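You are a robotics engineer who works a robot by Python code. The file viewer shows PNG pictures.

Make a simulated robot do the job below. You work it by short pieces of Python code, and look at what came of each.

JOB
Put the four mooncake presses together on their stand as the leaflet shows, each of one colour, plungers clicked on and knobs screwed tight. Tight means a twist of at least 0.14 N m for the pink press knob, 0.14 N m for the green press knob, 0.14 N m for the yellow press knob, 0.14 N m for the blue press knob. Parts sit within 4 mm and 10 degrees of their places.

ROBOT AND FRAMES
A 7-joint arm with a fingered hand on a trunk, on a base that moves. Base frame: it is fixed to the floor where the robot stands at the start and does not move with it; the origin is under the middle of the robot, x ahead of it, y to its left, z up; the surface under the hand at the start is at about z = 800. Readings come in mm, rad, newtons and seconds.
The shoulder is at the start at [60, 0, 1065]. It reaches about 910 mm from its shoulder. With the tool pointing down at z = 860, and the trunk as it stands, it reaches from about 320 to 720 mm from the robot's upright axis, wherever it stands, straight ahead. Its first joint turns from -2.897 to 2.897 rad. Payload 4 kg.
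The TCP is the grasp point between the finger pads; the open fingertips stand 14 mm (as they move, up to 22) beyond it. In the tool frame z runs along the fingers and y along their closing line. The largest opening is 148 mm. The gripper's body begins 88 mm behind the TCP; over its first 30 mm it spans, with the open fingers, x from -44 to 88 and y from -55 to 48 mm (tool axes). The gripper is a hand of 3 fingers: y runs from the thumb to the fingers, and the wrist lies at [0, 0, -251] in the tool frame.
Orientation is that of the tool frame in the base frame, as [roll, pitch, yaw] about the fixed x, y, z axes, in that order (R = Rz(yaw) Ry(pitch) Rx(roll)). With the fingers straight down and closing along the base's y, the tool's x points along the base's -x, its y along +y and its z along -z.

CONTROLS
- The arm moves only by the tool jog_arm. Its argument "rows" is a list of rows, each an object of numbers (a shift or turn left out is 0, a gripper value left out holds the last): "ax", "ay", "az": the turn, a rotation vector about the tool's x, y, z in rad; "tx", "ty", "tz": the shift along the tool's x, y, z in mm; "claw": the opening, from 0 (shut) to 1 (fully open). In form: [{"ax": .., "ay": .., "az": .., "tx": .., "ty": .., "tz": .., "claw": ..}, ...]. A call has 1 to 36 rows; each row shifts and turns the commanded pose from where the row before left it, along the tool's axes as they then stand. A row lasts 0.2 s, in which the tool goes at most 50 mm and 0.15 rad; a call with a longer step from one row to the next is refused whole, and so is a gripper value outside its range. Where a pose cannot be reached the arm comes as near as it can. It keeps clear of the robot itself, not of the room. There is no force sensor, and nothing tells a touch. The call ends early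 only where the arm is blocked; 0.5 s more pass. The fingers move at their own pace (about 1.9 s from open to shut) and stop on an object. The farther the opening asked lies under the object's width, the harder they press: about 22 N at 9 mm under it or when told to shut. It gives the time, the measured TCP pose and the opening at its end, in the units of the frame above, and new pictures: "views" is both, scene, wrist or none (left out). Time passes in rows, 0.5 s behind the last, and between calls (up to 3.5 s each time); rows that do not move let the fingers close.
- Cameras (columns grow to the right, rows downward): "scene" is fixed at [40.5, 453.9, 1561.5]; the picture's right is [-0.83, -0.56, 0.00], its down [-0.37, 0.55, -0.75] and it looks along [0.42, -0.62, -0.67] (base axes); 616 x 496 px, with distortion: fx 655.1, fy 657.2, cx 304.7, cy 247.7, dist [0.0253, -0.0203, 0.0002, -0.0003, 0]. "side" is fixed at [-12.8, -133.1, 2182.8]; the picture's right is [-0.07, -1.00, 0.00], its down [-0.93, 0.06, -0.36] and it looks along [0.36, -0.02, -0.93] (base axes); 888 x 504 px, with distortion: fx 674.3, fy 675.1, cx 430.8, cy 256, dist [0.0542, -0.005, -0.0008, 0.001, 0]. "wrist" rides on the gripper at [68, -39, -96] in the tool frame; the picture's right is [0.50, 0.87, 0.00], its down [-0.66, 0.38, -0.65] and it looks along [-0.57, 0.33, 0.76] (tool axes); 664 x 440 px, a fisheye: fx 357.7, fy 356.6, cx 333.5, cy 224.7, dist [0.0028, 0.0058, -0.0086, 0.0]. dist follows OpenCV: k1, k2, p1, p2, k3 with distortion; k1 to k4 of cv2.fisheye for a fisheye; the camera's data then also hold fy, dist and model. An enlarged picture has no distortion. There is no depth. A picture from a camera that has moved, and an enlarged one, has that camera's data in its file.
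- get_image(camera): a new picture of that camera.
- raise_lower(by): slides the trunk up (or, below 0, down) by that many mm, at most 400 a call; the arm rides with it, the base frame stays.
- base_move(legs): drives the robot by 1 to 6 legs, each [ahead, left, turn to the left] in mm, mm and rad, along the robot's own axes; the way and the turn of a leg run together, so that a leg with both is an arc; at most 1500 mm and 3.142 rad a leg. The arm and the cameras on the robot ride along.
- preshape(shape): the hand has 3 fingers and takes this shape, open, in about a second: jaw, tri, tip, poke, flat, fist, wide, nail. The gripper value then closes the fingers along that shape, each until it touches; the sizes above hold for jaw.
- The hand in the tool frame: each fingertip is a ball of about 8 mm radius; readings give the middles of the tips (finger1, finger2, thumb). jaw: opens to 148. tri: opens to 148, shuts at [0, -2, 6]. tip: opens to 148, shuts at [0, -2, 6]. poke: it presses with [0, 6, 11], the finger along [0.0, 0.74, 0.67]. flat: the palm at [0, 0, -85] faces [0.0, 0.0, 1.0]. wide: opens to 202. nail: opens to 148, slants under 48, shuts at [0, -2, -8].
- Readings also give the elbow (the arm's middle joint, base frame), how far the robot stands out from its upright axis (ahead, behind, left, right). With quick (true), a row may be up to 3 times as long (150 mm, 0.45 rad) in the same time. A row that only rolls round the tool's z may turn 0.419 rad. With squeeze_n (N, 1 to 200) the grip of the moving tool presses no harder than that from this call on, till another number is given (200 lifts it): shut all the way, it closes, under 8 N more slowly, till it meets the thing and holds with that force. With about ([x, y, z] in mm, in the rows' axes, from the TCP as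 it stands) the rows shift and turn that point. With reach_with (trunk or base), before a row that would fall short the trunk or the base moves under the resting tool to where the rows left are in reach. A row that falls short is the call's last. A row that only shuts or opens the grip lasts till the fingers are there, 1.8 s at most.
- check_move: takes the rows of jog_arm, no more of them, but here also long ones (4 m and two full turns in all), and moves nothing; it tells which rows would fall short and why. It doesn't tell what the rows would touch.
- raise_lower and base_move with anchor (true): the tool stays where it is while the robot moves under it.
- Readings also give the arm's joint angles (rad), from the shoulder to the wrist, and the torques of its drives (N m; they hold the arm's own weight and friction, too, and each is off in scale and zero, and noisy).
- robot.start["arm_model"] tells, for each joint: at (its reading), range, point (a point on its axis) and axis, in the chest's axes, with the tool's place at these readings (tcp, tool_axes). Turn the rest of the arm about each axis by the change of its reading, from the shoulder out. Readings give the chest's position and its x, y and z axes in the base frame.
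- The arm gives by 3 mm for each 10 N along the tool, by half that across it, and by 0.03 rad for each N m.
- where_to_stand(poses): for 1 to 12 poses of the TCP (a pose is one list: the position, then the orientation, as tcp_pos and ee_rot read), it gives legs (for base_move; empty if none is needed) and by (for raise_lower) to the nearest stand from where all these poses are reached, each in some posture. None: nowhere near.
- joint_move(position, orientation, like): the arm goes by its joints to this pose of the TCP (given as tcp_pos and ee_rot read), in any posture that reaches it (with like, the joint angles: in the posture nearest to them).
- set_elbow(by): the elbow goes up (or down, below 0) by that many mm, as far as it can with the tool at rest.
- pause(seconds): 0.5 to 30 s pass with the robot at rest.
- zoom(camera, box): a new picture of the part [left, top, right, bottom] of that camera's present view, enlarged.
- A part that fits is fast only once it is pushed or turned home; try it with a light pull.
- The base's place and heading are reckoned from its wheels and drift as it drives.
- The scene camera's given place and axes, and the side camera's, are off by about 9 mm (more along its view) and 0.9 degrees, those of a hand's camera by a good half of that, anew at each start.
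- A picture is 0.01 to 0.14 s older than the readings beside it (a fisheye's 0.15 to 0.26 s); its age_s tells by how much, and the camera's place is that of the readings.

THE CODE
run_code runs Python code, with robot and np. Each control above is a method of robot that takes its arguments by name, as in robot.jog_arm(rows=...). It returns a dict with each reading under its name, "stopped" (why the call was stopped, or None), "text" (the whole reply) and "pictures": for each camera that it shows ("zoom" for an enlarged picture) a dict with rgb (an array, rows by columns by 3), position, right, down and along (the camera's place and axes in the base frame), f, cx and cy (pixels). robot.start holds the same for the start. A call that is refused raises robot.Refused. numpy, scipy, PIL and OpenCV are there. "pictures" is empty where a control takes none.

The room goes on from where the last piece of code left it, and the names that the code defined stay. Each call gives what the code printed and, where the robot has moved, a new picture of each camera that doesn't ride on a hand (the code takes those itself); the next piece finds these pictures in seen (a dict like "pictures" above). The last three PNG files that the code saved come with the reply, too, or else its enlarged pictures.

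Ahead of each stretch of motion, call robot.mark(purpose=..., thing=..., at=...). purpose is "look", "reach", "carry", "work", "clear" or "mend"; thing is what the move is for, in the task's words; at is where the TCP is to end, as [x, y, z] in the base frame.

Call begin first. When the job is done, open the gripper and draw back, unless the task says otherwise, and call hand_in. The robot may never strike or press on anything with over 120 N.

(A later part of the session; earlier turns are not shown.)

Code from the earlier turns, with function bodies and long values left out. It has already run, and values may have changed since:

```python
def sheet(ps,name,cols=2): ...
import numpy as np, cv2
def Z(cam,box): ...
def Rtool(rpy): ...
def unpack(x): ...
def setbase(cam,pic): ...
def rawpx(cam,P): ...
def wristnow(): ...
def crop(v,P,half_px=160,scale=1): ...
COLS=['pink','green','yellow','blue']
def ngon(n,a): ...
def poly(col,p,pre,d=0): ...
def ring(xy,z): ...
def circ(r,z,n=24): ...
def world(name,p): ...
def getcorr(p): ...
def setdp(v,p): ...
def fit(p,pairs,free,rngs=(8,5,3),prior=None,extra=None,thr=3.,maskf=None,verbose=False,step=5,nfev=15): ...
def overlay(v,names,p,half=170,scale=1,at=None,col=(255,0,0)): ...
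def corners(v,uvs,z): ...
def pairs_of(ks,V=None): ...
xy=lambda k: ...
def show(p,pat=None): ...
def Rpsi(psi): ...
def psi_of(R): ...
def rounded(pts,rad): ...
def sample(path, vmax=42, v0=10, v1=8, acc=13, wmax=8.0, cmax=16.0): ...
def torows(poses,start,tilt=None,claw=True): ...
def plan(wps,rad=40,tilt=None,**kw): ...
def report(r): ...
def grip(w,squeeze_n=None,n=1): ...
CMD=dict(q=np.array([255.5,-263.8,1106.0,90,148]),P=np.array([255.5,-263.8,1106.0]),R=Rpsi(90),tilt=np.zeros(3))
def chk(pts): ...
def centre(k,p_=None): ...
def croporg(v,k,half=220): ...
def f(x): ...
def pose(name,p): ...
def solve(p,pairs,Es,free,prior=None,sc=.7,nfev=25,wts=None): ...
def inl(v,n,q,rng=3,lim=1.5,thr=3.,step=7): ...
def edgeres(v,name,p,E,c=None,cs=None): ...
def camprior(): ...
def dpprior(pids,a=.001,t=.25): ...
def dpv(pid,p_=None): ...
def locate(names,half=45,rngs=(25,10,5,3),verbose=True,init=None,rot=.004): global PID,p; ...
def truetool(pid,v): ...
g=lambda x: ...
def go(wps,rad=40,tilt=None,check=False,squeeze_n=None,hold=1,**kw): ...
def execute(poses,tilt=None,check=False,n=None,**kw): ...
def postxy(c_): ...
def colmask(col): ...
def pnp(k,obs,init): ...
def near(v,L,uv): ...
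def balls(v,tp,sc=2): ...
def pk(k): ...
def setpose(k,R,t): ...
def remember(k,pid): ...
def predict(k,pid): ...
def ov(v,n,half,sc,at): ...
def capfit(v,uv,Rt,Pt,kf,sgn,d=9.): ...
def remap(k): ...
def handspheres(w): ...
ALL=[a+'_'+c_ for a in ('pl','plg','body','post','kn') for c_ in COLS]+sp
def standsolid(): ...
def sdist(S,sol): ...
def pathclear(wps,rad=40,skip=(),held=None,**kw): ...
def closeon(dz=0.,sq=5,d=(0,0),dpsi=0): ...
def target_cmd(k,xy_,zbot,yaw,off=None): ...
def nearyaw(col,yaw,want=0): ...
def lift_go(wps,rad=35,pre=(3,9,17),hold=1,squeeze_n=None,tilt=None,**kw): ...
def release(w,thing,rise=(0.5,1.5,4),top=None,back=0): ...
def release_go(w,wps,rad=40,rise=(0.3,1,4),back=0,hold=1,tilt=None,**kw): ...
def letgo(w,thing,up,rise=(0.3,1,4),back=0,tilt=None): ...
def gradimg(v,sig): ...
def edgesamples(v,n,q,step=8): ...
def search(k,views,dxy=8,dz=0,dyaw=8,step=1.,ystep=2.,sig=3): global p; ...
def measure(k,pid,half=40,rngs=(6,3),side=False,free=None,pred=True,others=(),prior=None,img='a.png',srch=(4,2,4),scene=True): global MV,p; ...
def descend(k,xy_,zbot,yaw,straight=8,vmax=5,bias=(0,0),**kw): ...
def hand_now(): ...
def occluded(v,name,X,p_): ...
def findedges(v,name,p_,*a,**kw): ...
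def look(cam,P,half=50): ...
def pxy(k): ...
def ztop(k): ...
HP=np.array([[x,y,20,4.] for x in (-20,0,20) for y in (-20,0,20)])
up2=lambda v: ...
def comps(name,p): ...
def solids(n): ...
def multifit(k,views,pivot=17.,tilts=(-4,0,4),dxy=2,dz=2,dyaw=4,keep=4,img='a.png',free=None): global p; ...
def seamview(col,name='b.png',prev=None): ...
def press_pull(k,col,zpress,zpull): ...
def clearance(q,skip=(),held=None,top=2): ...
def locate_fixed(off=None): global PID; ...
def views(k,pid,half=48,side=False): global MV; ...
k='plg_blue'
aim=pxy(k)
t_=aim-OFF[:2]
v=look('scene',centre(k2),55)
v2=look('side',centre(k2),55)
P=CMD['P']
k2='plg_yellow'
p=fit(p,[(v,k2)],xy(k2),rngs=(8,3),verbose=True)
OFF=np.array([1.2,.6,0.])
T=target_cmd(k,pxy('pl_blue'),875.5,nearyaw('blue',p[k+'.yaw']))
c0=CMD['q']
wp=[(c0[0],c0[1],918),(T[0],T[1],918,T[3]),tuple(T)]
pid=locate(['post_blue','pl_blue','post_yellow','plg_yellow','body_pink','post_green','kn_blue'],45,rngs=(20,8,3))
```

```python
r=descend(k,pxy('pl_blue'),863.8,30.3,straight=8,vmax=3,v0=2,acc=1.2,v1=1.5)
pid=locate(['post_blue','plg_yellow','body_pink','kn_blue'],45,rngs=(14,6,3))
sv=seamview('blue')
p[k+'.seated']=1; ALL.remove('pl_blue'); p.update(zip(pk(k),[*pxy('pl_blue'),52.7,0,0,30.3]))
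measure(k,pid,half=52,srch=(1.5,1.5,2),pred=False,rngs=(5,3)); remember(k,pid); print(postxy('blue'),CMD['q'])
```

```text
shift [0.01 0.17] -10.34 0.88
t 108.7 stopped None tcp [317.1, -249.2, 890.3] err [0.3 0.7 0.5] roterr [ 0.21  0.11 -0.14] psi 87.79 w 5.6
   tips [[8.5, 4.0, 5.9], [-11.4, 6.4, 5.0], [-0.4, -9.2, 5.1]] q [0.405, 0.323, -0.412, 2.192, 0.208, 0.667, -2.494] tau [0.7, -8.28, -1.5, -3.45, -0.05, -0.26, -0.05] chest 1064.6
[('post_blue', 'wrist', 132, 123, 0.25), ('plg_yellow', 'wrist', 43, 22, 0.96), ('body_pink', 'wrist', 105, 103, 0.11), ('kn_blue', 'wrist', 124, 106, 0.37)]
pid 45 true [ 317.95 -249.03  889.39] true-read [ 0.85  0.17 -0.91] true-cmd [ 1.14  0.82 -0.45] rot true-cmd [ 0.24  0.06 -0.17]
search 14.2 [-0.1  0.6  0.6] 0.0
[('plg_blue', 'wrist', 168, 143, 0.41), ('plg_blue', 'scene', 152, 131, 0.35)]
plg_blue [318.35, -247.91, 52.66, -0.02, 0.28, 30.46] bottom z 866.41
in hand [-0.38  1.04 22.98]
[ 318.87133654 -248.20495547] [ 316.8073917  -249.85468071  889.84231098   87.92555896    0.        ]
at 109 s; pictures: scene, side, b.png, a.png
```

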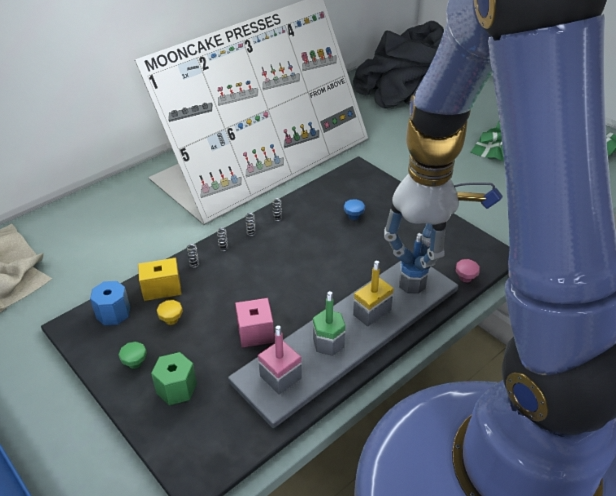

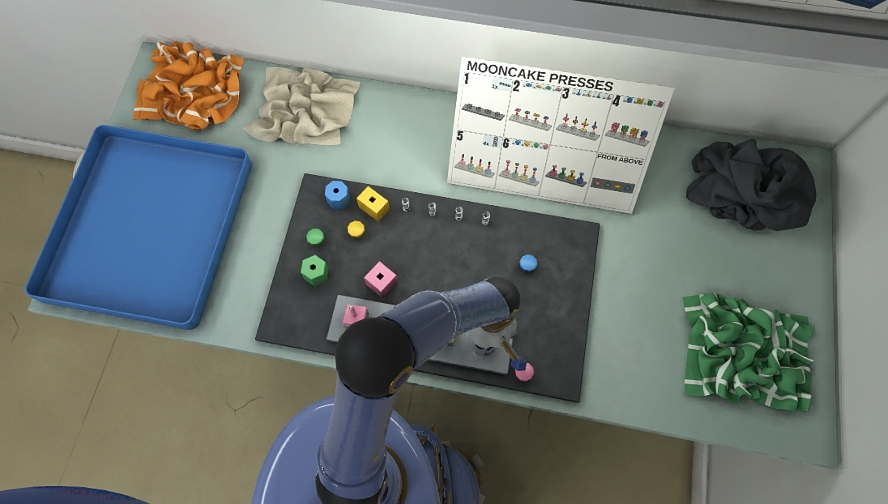

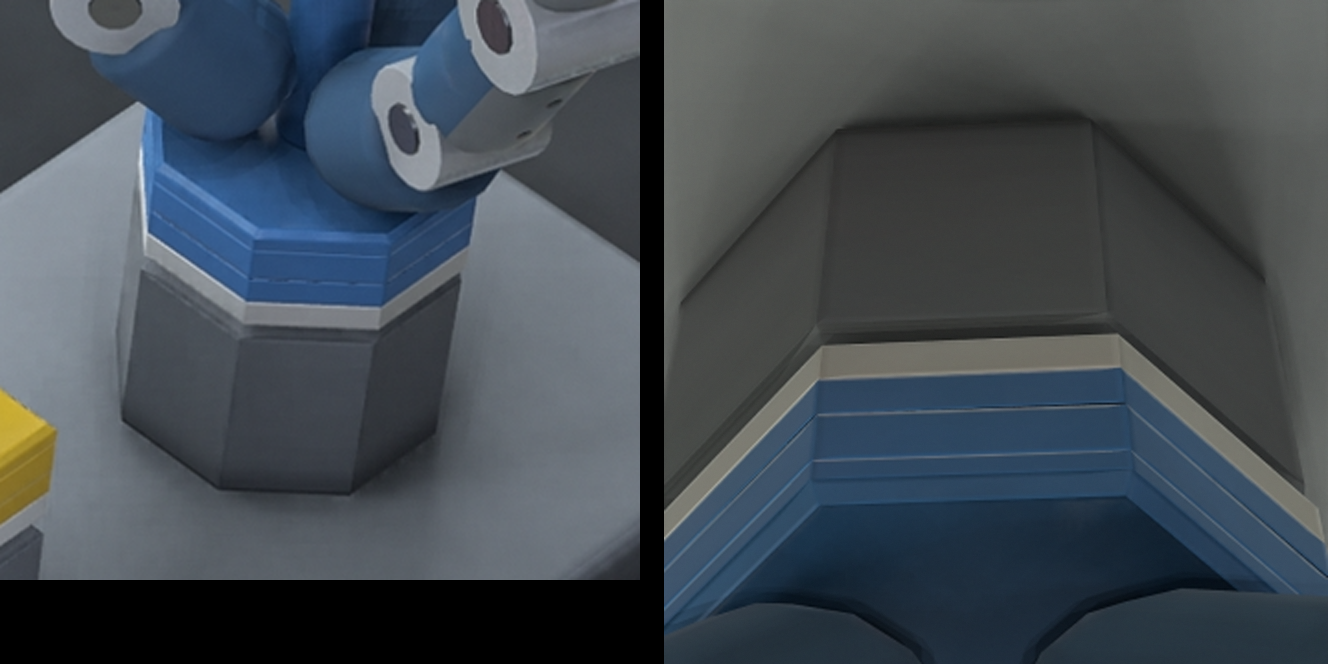

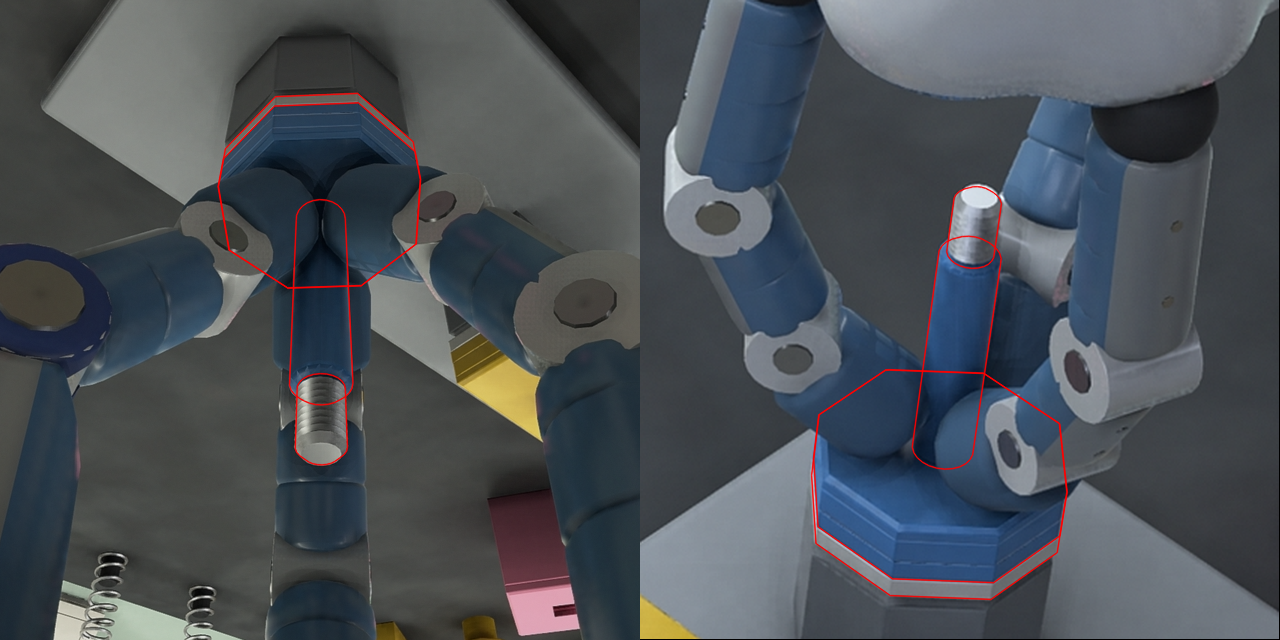

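```python
r=press_pull(k,'blue',882.8,894.0)
pid=locate(['post_blue','plg_yellow','body_pink','kn_blue'],45,rngs=(14,6,3))
sv2=seamview('blue',prev=sv)
measure(k,pid,half=52,srch=(1.5,2,2),rngs=(5,3),img=None); print(postxy('blue'))
```

```text
t 110.9 stopped None tcp [317.1, -248.3, 894.1] err [0.3 1.6 0.1] roterr [ 0.21  0.11 -0.14] psi 87.79 w 6.8
   tips [[8.5, 4.0, 5.9], [-11.4, 6.4, 5.0], [-0.4, -9.2, 5.1]] q [0.368, 0.316, -0.452, 2.19, 0.218, 0.681, -2.505] tau [1.1, -8.47, -1.38, -3.98, 0.0, -0.06, -0.12] chest 1063.4
[('post_blue', 'wrist', 144, 132, 0.15), ('plg_yellow', 'wrist', 60, 41, 0.85), ('body_pink', 'wrist', 121, 103, 0.18), ('kn_blue', 'wrist', 112, 102, 0.36)]
pid 46 true [ 317.29 -248.5   892.47] true-read [ 0.19 -0.2  -1.63] true-cmd [ 0.48  1.36 -1.53] rot true-cmd [ 0.09  0.08 -0.18]
search 13.2 [-0.1 -0.8  0.8] -2.0
[('plg_blue', 'wrist', 152, 120, 0.49), ('plg_blue', 'scene', 143, 95, 0.72)]
plg_blue [317.86, -247.74, 56.54, 0.02, 0.05, 30.32] bottom z 870.29
[ 318.87133654 -248.20495547]
at 111 s; pictures: scene, side, b.png
```

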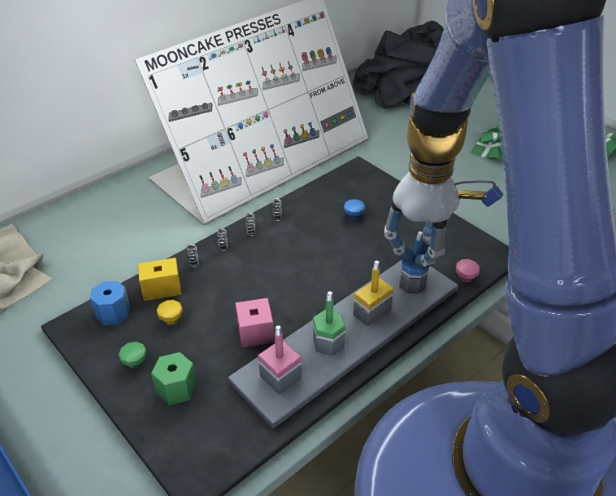

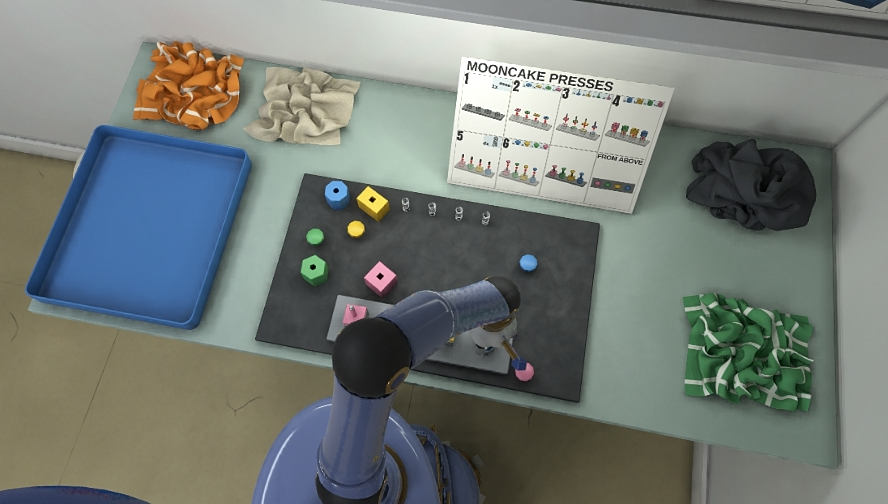

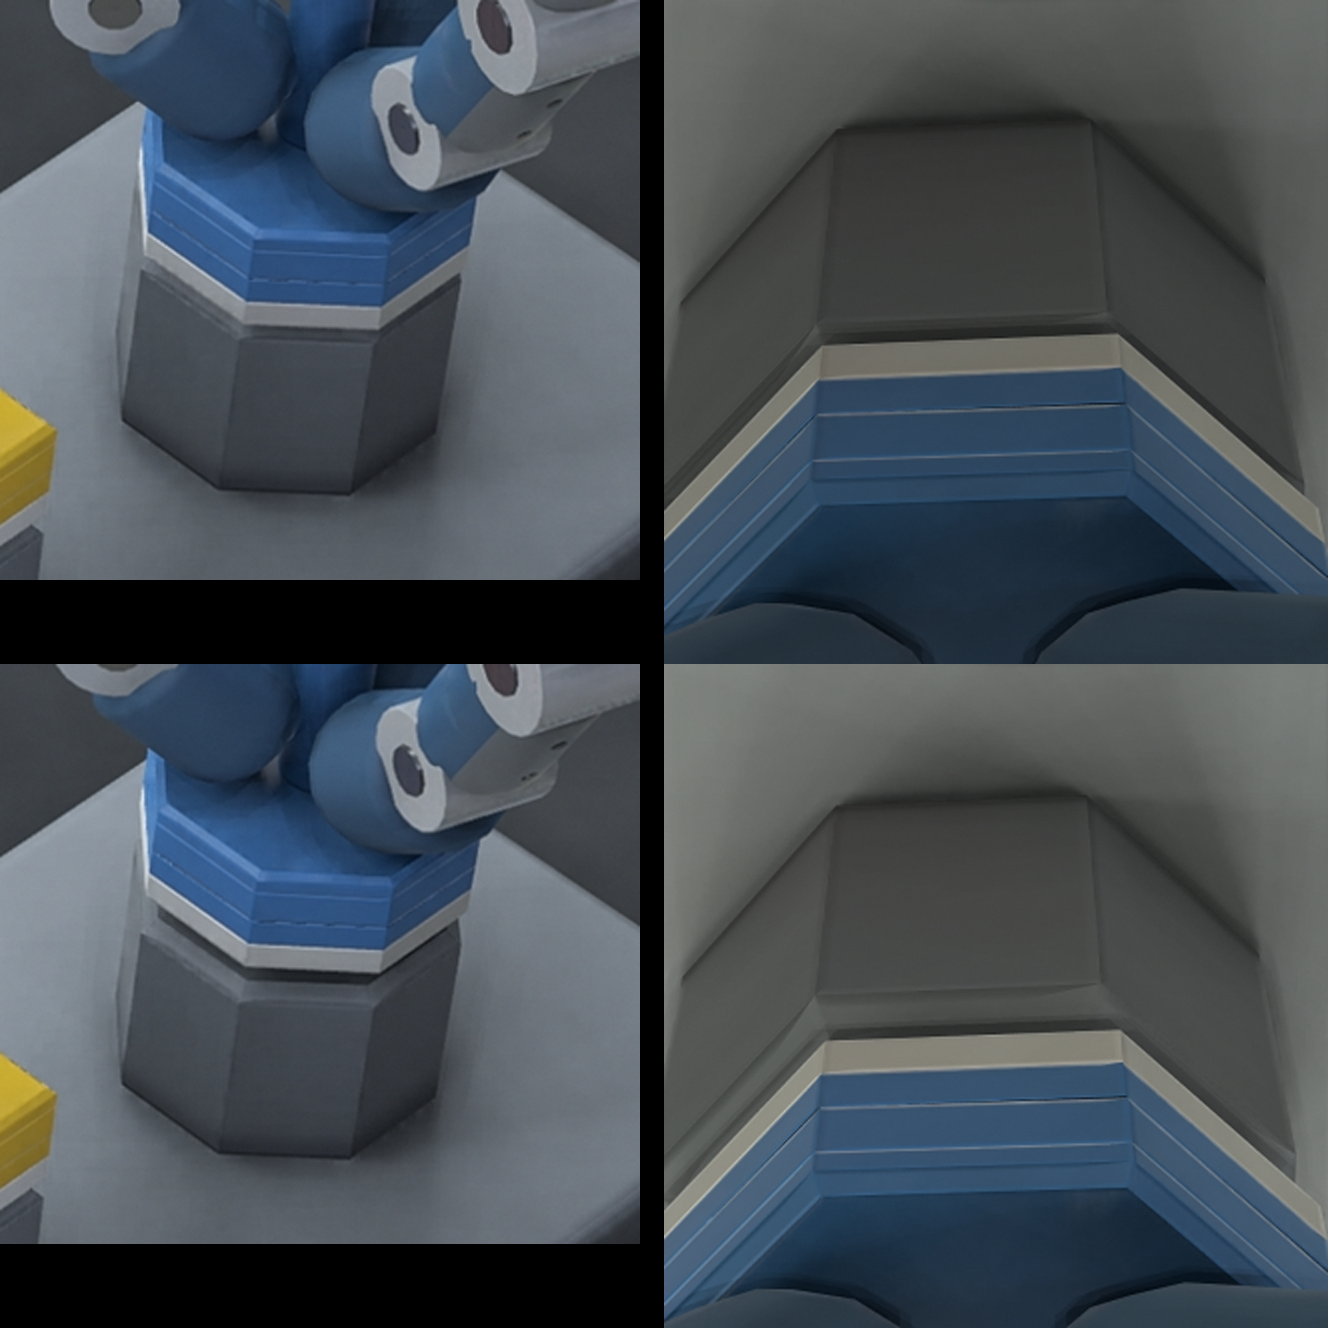

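```python
c0=CMD['q'].copy()
robot.mark(purpose='carry',thing='blue plunger',at=[c0[0],c0[1],889.3])
r=go([(c0[0]+.6,c0[1]-.4,892.5),(c0[0]+.6,c0[1]-.4,889.3)],rad=.3,vmax=2.5,v0=1.7,v1=1.5,acc=1)
pid=locate(['post_blue','plg_yellow','body_pink','kn_blue'],45,rngs=(14,6,3))
p.update(zip(pk(k),[*postxy('blue'),52.7,0,0,30.3]))
measure(k,pid,half=52,srch=(1.5,2,2),rngs=(5,3),pred=False); print(postxy('blue'))
for col,w_,stp in (('yellow',66,60),('green',62,60),('pink',68,30),('blue',62,15)):
    n='body_'+col; y0=p[n+'.yaw']
    for j in range(-3,8):
        y=y0+stp*j
        if -20<y<135: print(n,round(y,1),clearance(np.array([*pxy(n),851,y,w_]),top=3))
```

```text
t 111.8 stopped None tcp [318.2, -250.2, 888.7] err [ 0.8  0.1 -0.6] roterr [ 0.21  0.11 -0.14] psi 87.79 w 6.7
   tips [[8.5, 4.0, 5.9], [-11.4, 6.4, 5.0], [-0.4, -9.2, 5.1]] q [0.375, 0.326, -0.447, 2.192, 0.227, 0.67, -2.512] tau [0.24, -8.89, -1.6, -3.16, -0.1, -0.1, -0.05] chest 1063.5
[('post_blue', 'wrist', 156, 85, 0.87), ('plg_yellow', 'wrist', 51, 37, 0.31), ('body_pink', 'wrist', 113, 96, 0.3), ('kn_blue', 'wrist', 120, 95, 0.38)]
pid 47 true [ 317.91 -249.68  888.46] true-read [-0.29  0.52 -0.24] true-cmd [ 0.51  0.57 -0.84] rot true-cmd [ 0.18 -0.25 -0.2 ]
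search 13.7 [-0.1 -0.8 -0.6] -2.0
[('plg_blue', 'wrist', 154, 124, 0.58), ('plg_blue', 'scene', 148, 106, 0.62)]
plg_blue [318.65, -248.97, 52.41, -0.22, 0.36, 30.43] bottom z 866.16
[ 318.87133654 -248.20495547]
body_yellow -12.8 [(3.8, 'body_yellow'), (4.5, 'body_blue'), (6.5, 'kn_yellow')]
body_yellow 47.2 [(3.8, 'body_yellow'), (16.2, 'body_blue'), (16.5, 'kn_yellow')]
body_yellow 107.2 [(3.8, 'body_yellow'), (4.5, 'body_blue'), (6.5, 'kn_yellow')]
body_green 21.2 [(6.8, 'body_green'), (24.9, 'stand'), (26.7, 'kn_green')]
body_green 81.2 [(6.8, 'body_green'), (15.4, 'kn_green'), (39.0, 'stand')]
body_pink -14.5 [(3.8, 'body_pink'), (8.8, 'plg_pink'), (10.5, 'stand')]
body_pink 15.5 [(3.8, 'body_pink'), (11.6, 'stand'), (14.4, 'plg_pink')]
body_pink 45.5 [(3.8, 'body_pink'), (18.3, 'plg_pink'), (21.0, 'stand')]
body_pink 75.5 [(3.8, 'body_pink'), (11.7, 'stand'), (14.1, 'plg_pink')]
body_pink 105.5 [(3.8, 'body_pink'), (8.8, 'plg_pink'), (10.5, 'stand')]
body_blue -6.5 [(5.4, 'body_blue'), (15.5, 'body_yellow'), (32.6, 'kn_yellow')]
body_blue 8.5 [(5.4, 'body_blue'), (24.4, 'kn_yellow'), (28.9, 'body_yellow')]
body_blue 23.5 [(5.4, 'body_blue'), (21.6, 'kn_yellow'), (22.2, 'body_yellow')]
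body_blue 38.5 [(5.4, 'body_blue'), (11.2, 'body_yellow'), (23.3, 'kn_yellow')]
body_blue 53.5 [(-1.4, 'body_yellow'), (5.4, 'body_blue'), (30.3, 'kn_yellow')]
body_blue 68.5 [(-9.8, 'body_yellow'), (5.4, 'body_blue'), (40.5, 'kn_yellow')]
body_blue 83.5 [(-3.8, 'body_yellow'), (5.4, 'body_blue'), (35.1, 'kn_green')]
body_blue 98.5 [(4.1, 'body_yellow'), (5.4, 'body_blue'), (34.6, 'kn_green')]
at 112 s; pictures: scene, side, a.png
```

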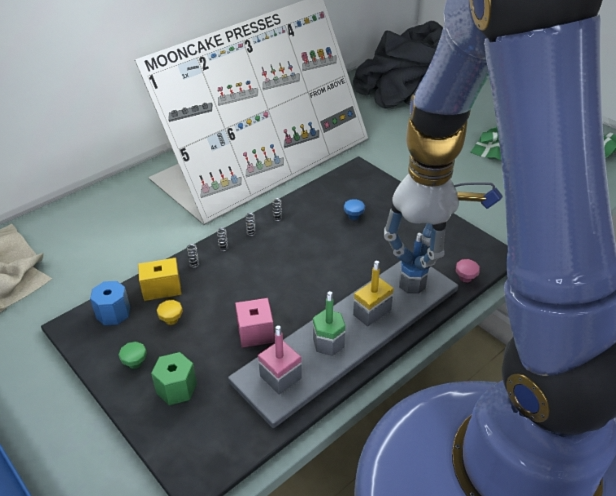

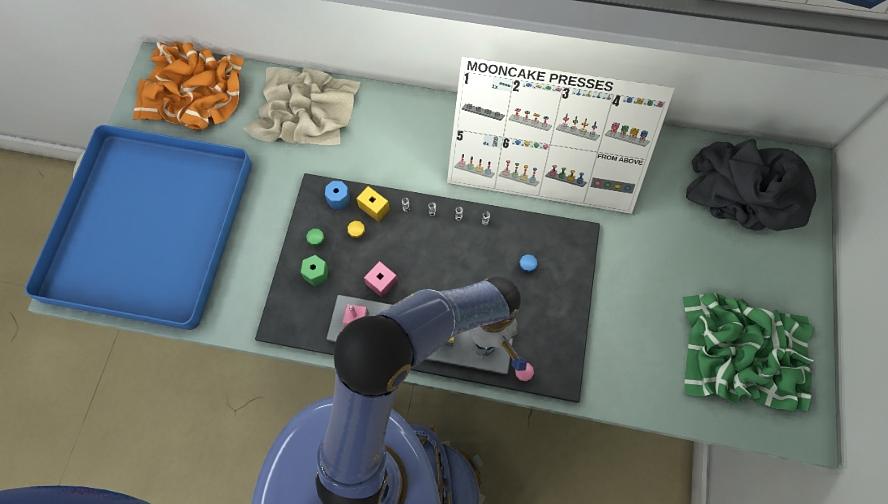

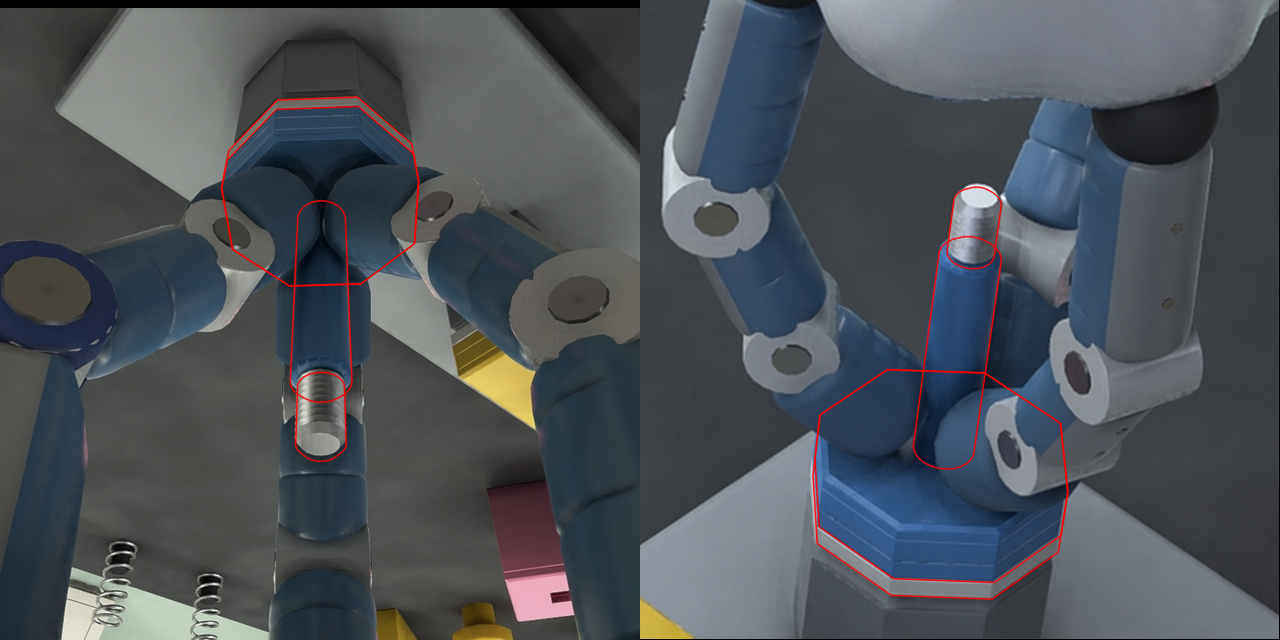

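```python
r=letgo(30,'blue plunger',945,rise=(1,2.5,6))
k='body_yellow'; a=np.radians(47.2); aim=pxy(k)-4.5*np.array([np.cos(a),np.sin(a)]); OFF=np.array([1.3,2.2,-1.2]); t_=aim-OFF[:2]; c0=CMD['q']
wp=[(c0[0],c0[1],966,None,32),(*t_,915,47.2,62),(*t_,852.2)]
print(pathclear(wp,[15,35]))
robot.mark(purpose='reach',thing='yellow body',at=[*t_,852.2])
r=go(wp,[15,35],v0=20,v1=4,acc=10,vmax=46)
pid=locate(['body_yellow','body_blue','kn_yellow'],48,rngs=(20,8,3))
print(aim)
VS={}
for c_ in COLS:
    VS[c_]=[look(cam,pose('post_'+c_,p)[1]+[0,0,45],62) for cam in ('scene','side')]
prs=[(v,'post_'+c_) for c_ in COLS for v in VS[c_]]
q=fit(p,prs,xy('stand'),rngs=(5,3),verbose=True,thr=1.5); show(q,['stand']); show(p,['stand'])
for c_ in COLS:
    k2='plg_'+c_; p=fit(p,[(v,k2) for v in VS[c_]],pk(k2),rngs=(6,3),verbose=True); print(k2,[round(float(p[x]),2) for x in pk(k2)],(pxy(k2)-postxy(c_)).round(2))
P=CMD['P']; sheet([look('scene',P+[0,0,-5],55),look('wrist',P+[0,0,-10],55)],'a.png')
sheet([overlay(v,['plg_'+c_,'post_'+c_],p,200,1.2) for c_ in COLS for v in VS[c_]],'b.png',4)
```

```text
t 114.3 stopped None tcp [318.0, -247.5, 945.0] err [0.6 2.8 0. ] roterr [ 0.1   0.11 -0.14] psi 87.79 w 30.0
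   tips [[18.9, 10.7, 5.7], [-20.2, 10.7, 5.4], [0.0, -22.4, 6.6]] q [0.332, 0.202, -0.478, 2.14, 0.127, 0.829, -2.419] tau [1.12, -7.55, -0.86, -4.49, 0.05, -0.07, -0.13] chest 1063.5
[(6.1, 'body_yellow', [648.0, -31.0, 863.0]), (11.5, 'plg_blue', [319.0, -248.0, 944.0]), (14.6, 'kn_yellow', [648.0, -31.0, 851.0]), (20.9, 'body_blue', [648.0, -31.0, 851.0])]
t 117.6 stopped None tcp [647.6, -31.7, 851.6] err [ 0.6  1.5 -0.6] roterr [-0.09 -0.15  0.02] psi 47.22 w 61.2
   tips [[32.9, 19.2, 6.1], [-32.5, 18.8, 5.7], [0.0, -38.8, 5.6]] q [-0.148, 0.96, -0.379, 1.183, 0.354, 1.058, -1.079] tau [0.46, -16.37, -3.12, -4.29, -0.08, -0.17, -0.09] chest 1066.1
[('body_yellow', 'wrist', 295, 275, 0.27), ('body_blue', 'wrist', 102, 101, 0.12), ('kn_yellow', 'wrist', 149, 149, 0.26)]
pid 48 true [648.37 -31.82 851.12] true-read [ 0.77 -0.12 -0.48] true-cmd [ 1.36  1.39 -1.08] rot true-cmd [ 0.   -0.01 -0.09]
[648.31183922 -31.01130687]
[('post_pink', 'scene', 116, 110, 0.17), ('post_pink', 'side', 74, 37, 0.96), ('post_green', 'scene', 116, 95, 0.3), ('post_green', 'side', 55, 24, 1.21), ('post_yellow', 'scene', 137, 96, 0.25), ('post_yellow', 'side', 34, 28, 0.31), ('post_blue', 'scene', 20, 12, 0.85), ('post_blue', 'side', 61, 37, 0.81)]
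{'stand.x': 352.84, 'stand.y': -117.31, 'stand.yaw': -104.5}
{'stand.x': 352.78, 'stand.y': -117.18, 'stand.yaw': -104.51}
[('plg_pink', 'scene', 303, 254, 0.36), ('plg_pink', 'side', 159, 125, 0.19)]
plg_pink [386.77, 14.06, 52.69, 0.03, -0.1, -13.95] [0.08 0.22]
[('plg_green', 'scene', 255, 229, 0.44), ('plg_green', 'side', 180, 167, 0.36)]
plg_green [364.35, -73.72, 53.06, -0.58, -0.4, 46.87] [ 0.26 -0.21]
[('plg_yellow', 'scene', 273, 200, 0.44), ('plg_yellow', 'side', 204, 189, 0.45)]
plg_yellow [341.71, -161.43, 52.82, 0.21, 0.09, 75.34] [ 0.23 -0.57]
[('plg_blue', 'scene', 2, 2, 0.17), ('plg_blue', 'side', 169, 157, 0.15)]
plg_blue [318.0, -248.13, 56.04, -0.26, -0.59, 30.27] [-0.87  0.08]
at 118 s; pictures: scene, side, a.png, b.png
```

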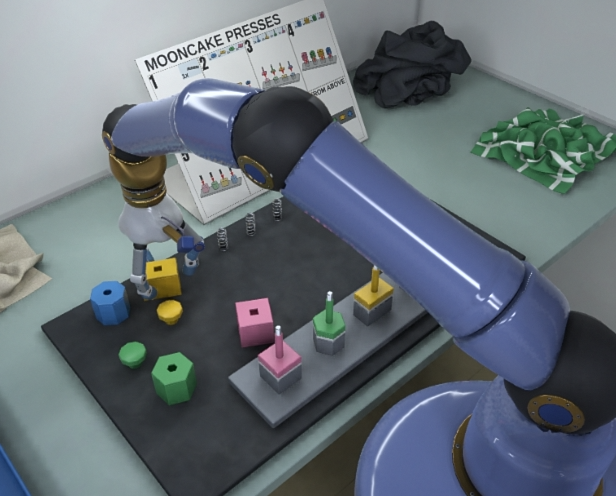

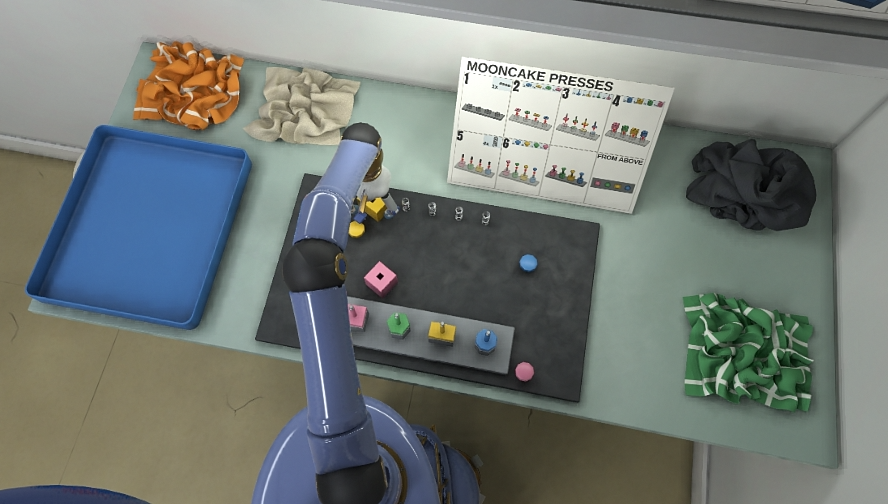

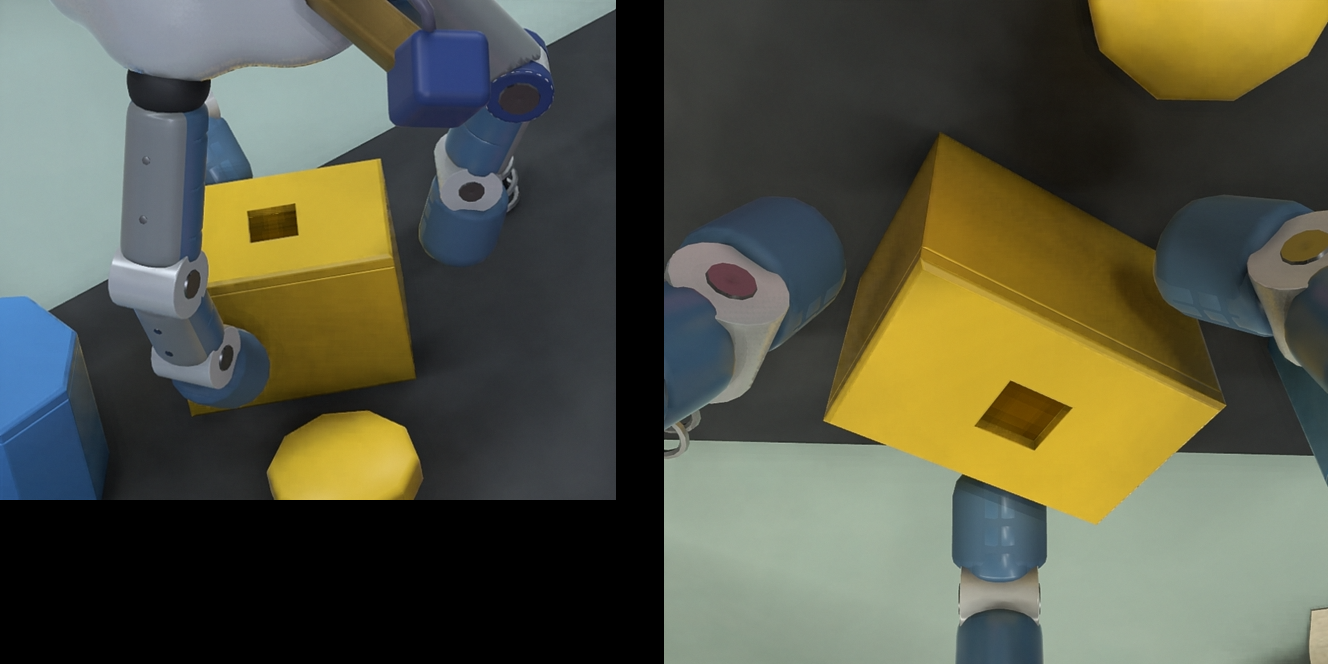

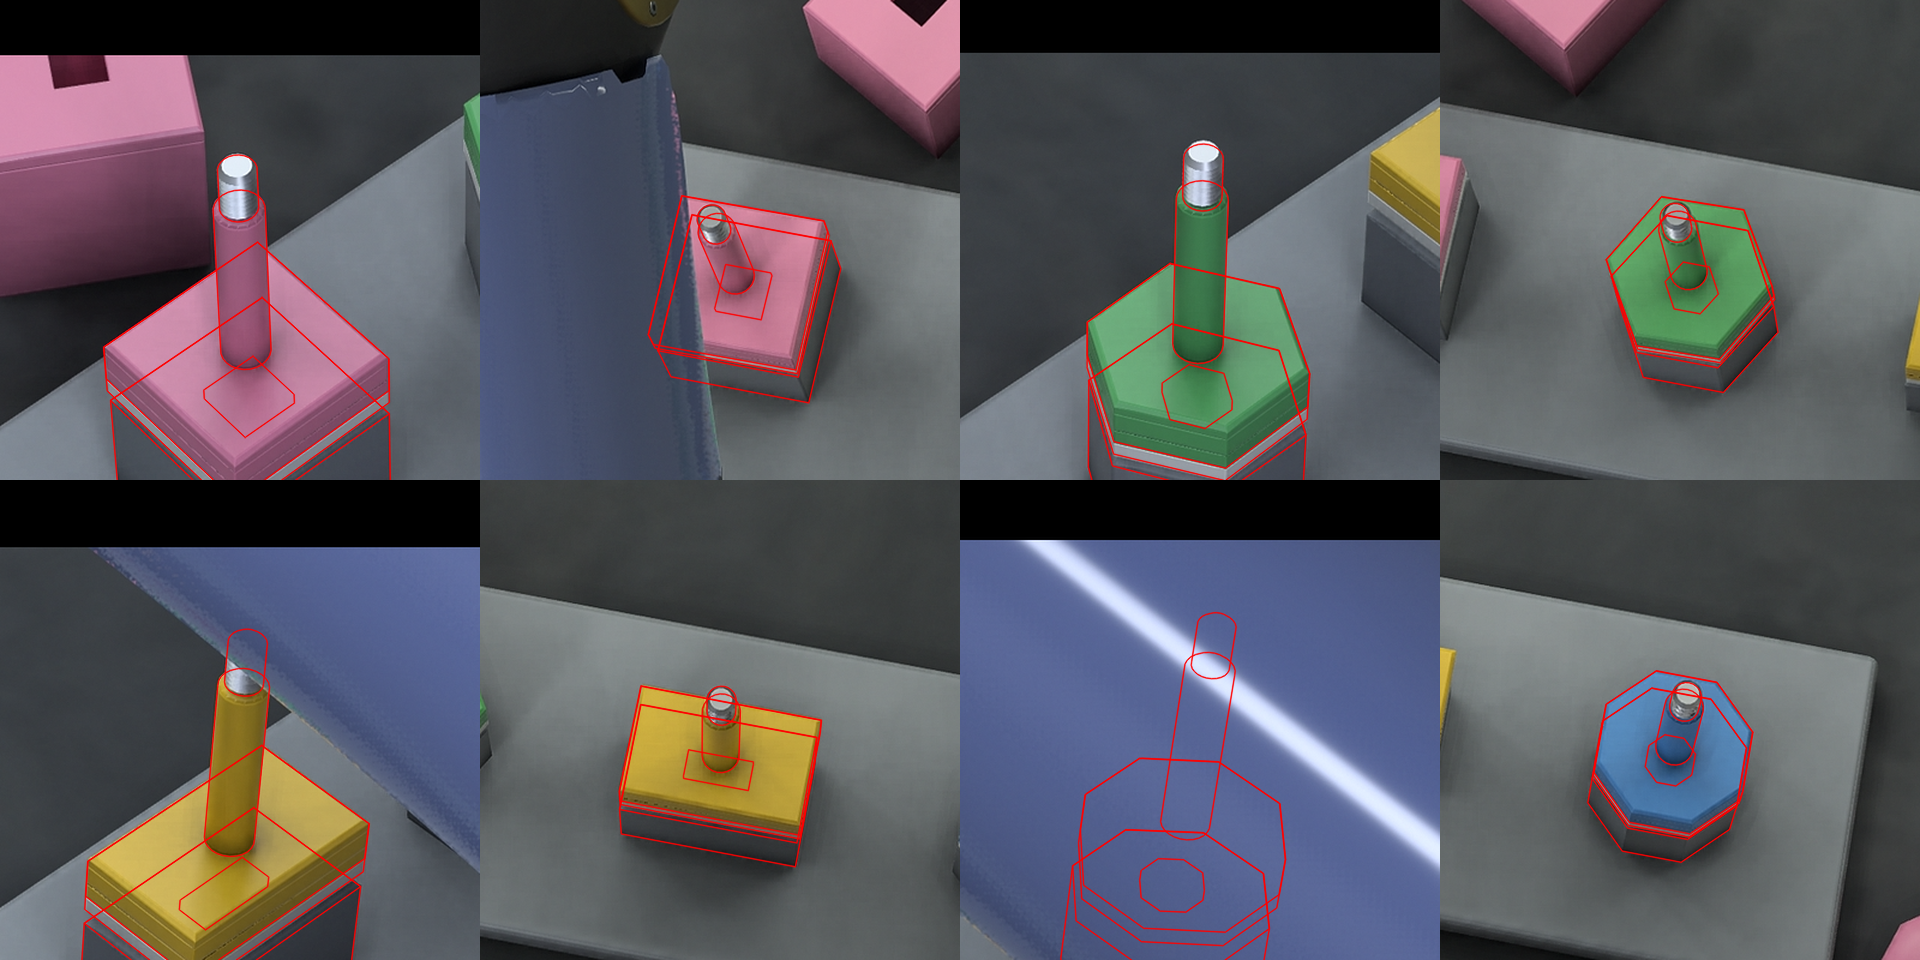

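```python
for c_ in COLS:
    k2='plg_'+c_; p.update({k2+'.dz':52.7,k2+'.rx':0,k2+'.ry':0}); p=fit(p,[(v,k2) for v in VS[c_][(1 if c_=='blue' else 0):]],xy(k2),rngs=(6,3)); print(k2,[round(float(p[x]),2) for x in pk(k2)],(pxy(k2)-postxy(c_)).round(2))
_comps8=comps
def comps(name,p):
    c=_comps8(name,p)
    return c
r=closeon(0,8)
pid=locate(['body_blue','kn_yellow'],48,rngs=(14,6,3),init=dpv(48)[3:])
p[k+'.dz']=0
measure(k,pid,pred=False,half=52,srch=(4,1,4)); remember(k,pid)
```

```text
plg_pink [386.75, 14.05, 52.7, 0.0, 0.0, -13.97] [0.06 0.21]
plg_green [364.35, -73.72, 52.7, 0.0, 0.0, 46.95] [ 0.26 -0.21]
plg_yellow [341.72, -161.51, 52.7, 0.0, 0.0, 75.35] [ 0.25 -0.65]
plg_blue [318.82, -248.4, 52.7, 0.0, 0.0, 30.27] [-0.05 -0.2 ]
t 118.9 stopped None tcp [647.7, -31.8, 851.6] err [ 0.7  1.4 -0.6] roterr [-0.09 -0.15  0.02] psi 47.22 w 43.5
   tips [[24.2, 12.9, 5.3], [-25.8, 14.5, 5.4], [-0.1, -27.6, 5.3]] q [-0.15, 0.96, -0.379, 1.183, 0.354, 1.058, -1.079] tau [0.69, -16.05, -3.2, -4.66, -0.03, -0.1, -0.08] chest 1066.0
[('body_blue', 'wrist', 97, 93, 0.17), ('kn_yellow', 'wrist', 149, 149, 0.18)]
pid 49 true [647.95 -31.72 851.73] true-read [0.25 0.08 0.13] true-cmd [ 0.94  1.49 -0.47] rot true-cmd [-0.22  0.04 -0.07]
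search 23.9 [0.9 0.9 0.4] 0.0
[('body_yellow', 'wrist', 218, 218, 0.24), ('body_yellow', 'scene', 138, 125, 0.29)]
body_yellow [652.05, -26.87, 0.44, 0.52, 0.52, 46.95] bottom z 814.19
in hand [ 0.38  6.47 37.51]
at 119 s; pictures: scene, side, a.png
```

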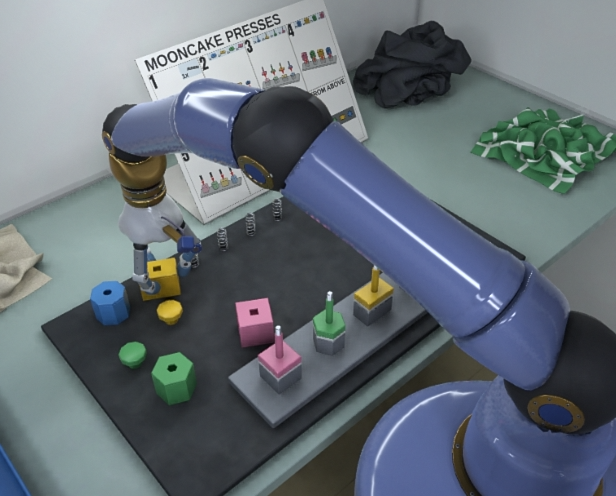

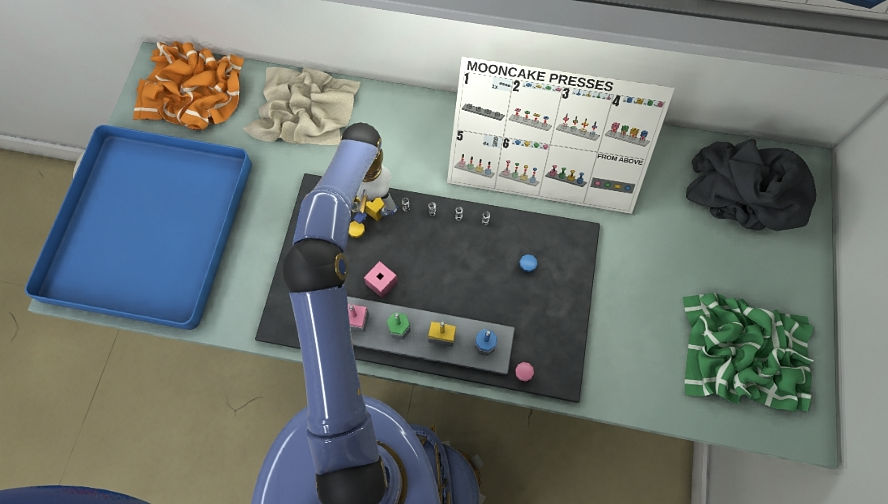

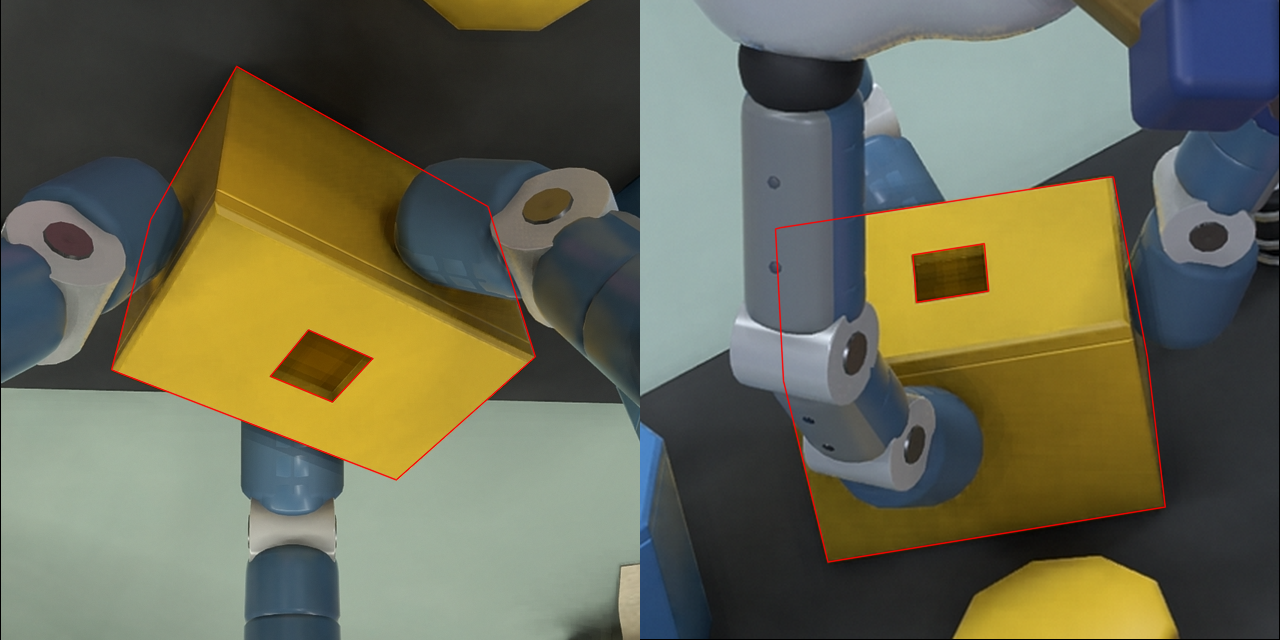

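```python
OFF=np.array([0.7,1.0,-1.])
T=target_cmd(k,pxy('plg_yellow'),897,75.4); print(T)
c0=CMD['q']; wp=[(c0[0],c0[1],925),(T[0]+70,T[1]+25,990,T[3]-5),(T[0],T[1],990,T[3]),tuple(T)]
HB=np.array([[x,y+6,z,4.] for x in (-16,0,16) for y in (-26,0,26) for z in (34,15) if (x or y)])
print(pathclear(wp,[40,30,14],skip=[k],held=HB))
robot.mark(purpose='carry',thing='yellow body',at=[T[0],T[1],871])
r=lift_go(wp,[40,30,14],v1=4,hold=2,vmax=44)
pid=locate(['post_yellow','plg_yellow','plg_green','post_green','plg_blue','post_blue','body_pink','plg_pink'],48,rngs=(20,8,3))
measure(k,pid,half=52,srch=(4,3,4)); remember(k,pid); print(pxy('plg_yellow'))
```

```text
[ 339.78105309 -168.86955538  935.50889121   75.57383495]
[(-2.4, 'plg_yellow', [340.0, -168.0, 935.0]), (23.5, 'body_blue', [648.0, -32.0, 851.0]), (25.0, 'kn_yellow', [648.0, -32.0, 851.0]), (31.8, 'sp1', [648.0, -32.0, 887.0])]
t 122.7 stopped None tcp [341.0, -167.1, 935.5] err [ 1.2  1.8 -0. ] roterr [-0.12  0.15  0.01] psi 75.58 w 42.9
   tips [[24.2, 12.9, 5.3], [-25.8, 14.5, 5.4], [0.1, -28.1, 5.4]] q [0.077, 0.133, -0.485, 2.26, 0.087, 0.764, -1.943] tau [0.65, -6.68, -0.64, -3.93, -0.05, -0.17, -0.06] chest 1064.7
[('post_yellow', 'wrist', 169, 140, 0.71), ('plg_yellow', 'wrist', 206, 118, 0.85), ('plg_green', 'wrist', 18, 16, 0.51), ('post_green', 'wrist', 46, 46, 0.68), ('plg_blue', 'wrist', 240, 222, 0.34), ('post_blue', 'wrist', 113, 97, 0.44), ('body_pink', 'wrist', 237, 234, 0.11), ('plg_pink', 'wrist', 36, 23, 0.32)]
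pid 50 true [ 341.3  -166.94  935.31] true-read [ 0.3   0.16 -0.19] true-cmd [ 1.52  1.93 -0.2 ] rot true-cmd [-0.03  0.17 -0.02]
search 19.7 [0.2 0.9 0.5] 0.0
[('body_yellow', 'wrist', 212, 193, 0.27), ('body_yellow', 'scene', 154, 119, 0.75)]
body_yellow [342.87, -159.66, 84.82, -0.1, 0.44, 75.98] bottom z 898.57
in hand [ 0.21  7.49 36.73]
[ 341.72445668 -161.50525108]
at 123 s; pictures: scene, side, a.png
```

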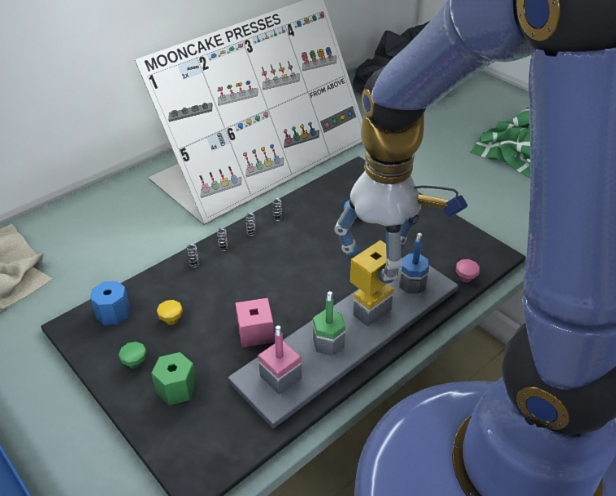

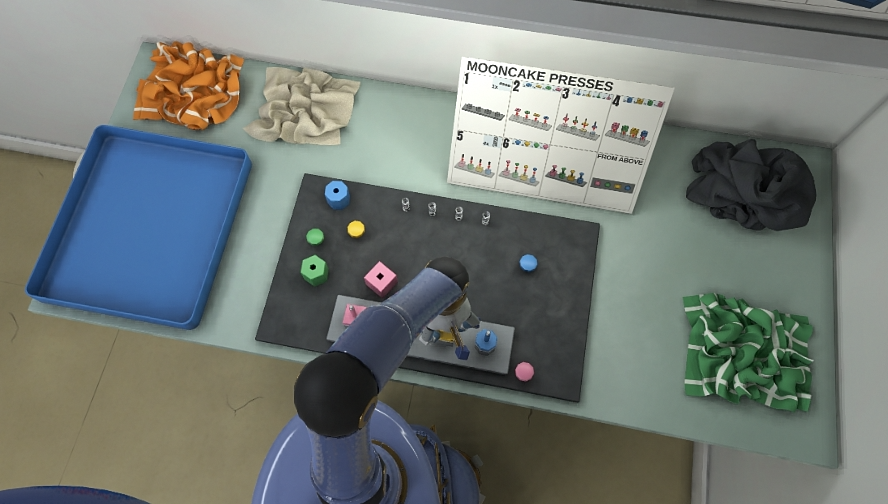

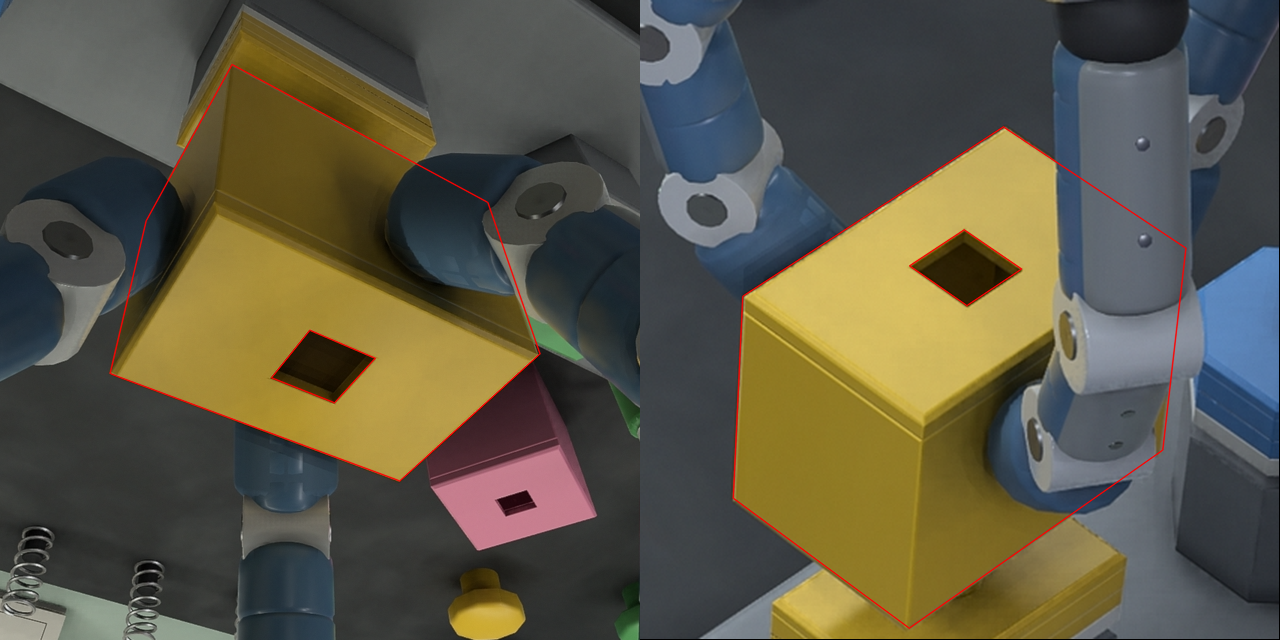

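```python
tg=(pxy('plg_yellow')+postxy('yellow'))/2
r=descend(k,tg,879.5,75.4,straight=13,vmax=6,bias=(.2,.3),v1=2)
pid=locate(['post_yellow','plg_green','post_green','plg_blue','post_blue','body_pink','plg_pink'],48,rngs=(14,6,3))
measure(k,pid,half=52,srch=(2,2,2),others=['plg_yellow']); remember(k,pid); print(tg)
```

```text
shift [-1.14 -1.21] -19.07 -0.58
t 124.0 stopped None tcp [338.0, -169.8, 915.5] err [-0.6  0.3 -0.9] roterr [-0.1  -0.03  0.19] psi 75.18 w 42.8
   tips [[24.0, 13.5, 6.3], [-25.8, 14.5, 5.4], [0.7, -27.2, 4.9]] q [0.099, 0.182, -0.478, 2.285, 0.127, 0.7, -1.977] tau [0.61, -7.57, -1.0, -3.7, -0.06, -0.17, -0.06] chest 1064.7
[('post_yellow', 'wrist', 173, 164, 0.28), ('plg_green', 'wrist', 16, 2, 1.1), ('post_green', 'wrist', 0, 0, None), ('plg_blue', 'wrist', 241, 200, 0.32), ('post_blue', 'wrist', 131, 78, 0.8), ('body_pink', 'wrist', 150, 150, 0.17), ('plg_pink', 'wrist', 116, 97, 0.41)]
pid 51 true [ 339.24 -169.17  916.64] true-read [1.24 0.63 1.14] true-cmd [0.6  0.91 0.2 ] rot true-cmd [-0.16  0.1   0.02]
search 16.8 [0.1 0.1 0.1] 0.0
[('body_yellow', 'wrist', 202, 177, 0.19), ('body_yellow', 'scene', 123, 42, 1.47)]
body_yellow [341.04, -161.69, 66.17, -0.44, 0.27, 75.62] bottom z 879.92
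in hand [ 0.16  7.81 36.7 ]
[ 341.60086102 -161.18157092]
at 124 s; pictures: scene, side, a.png
```

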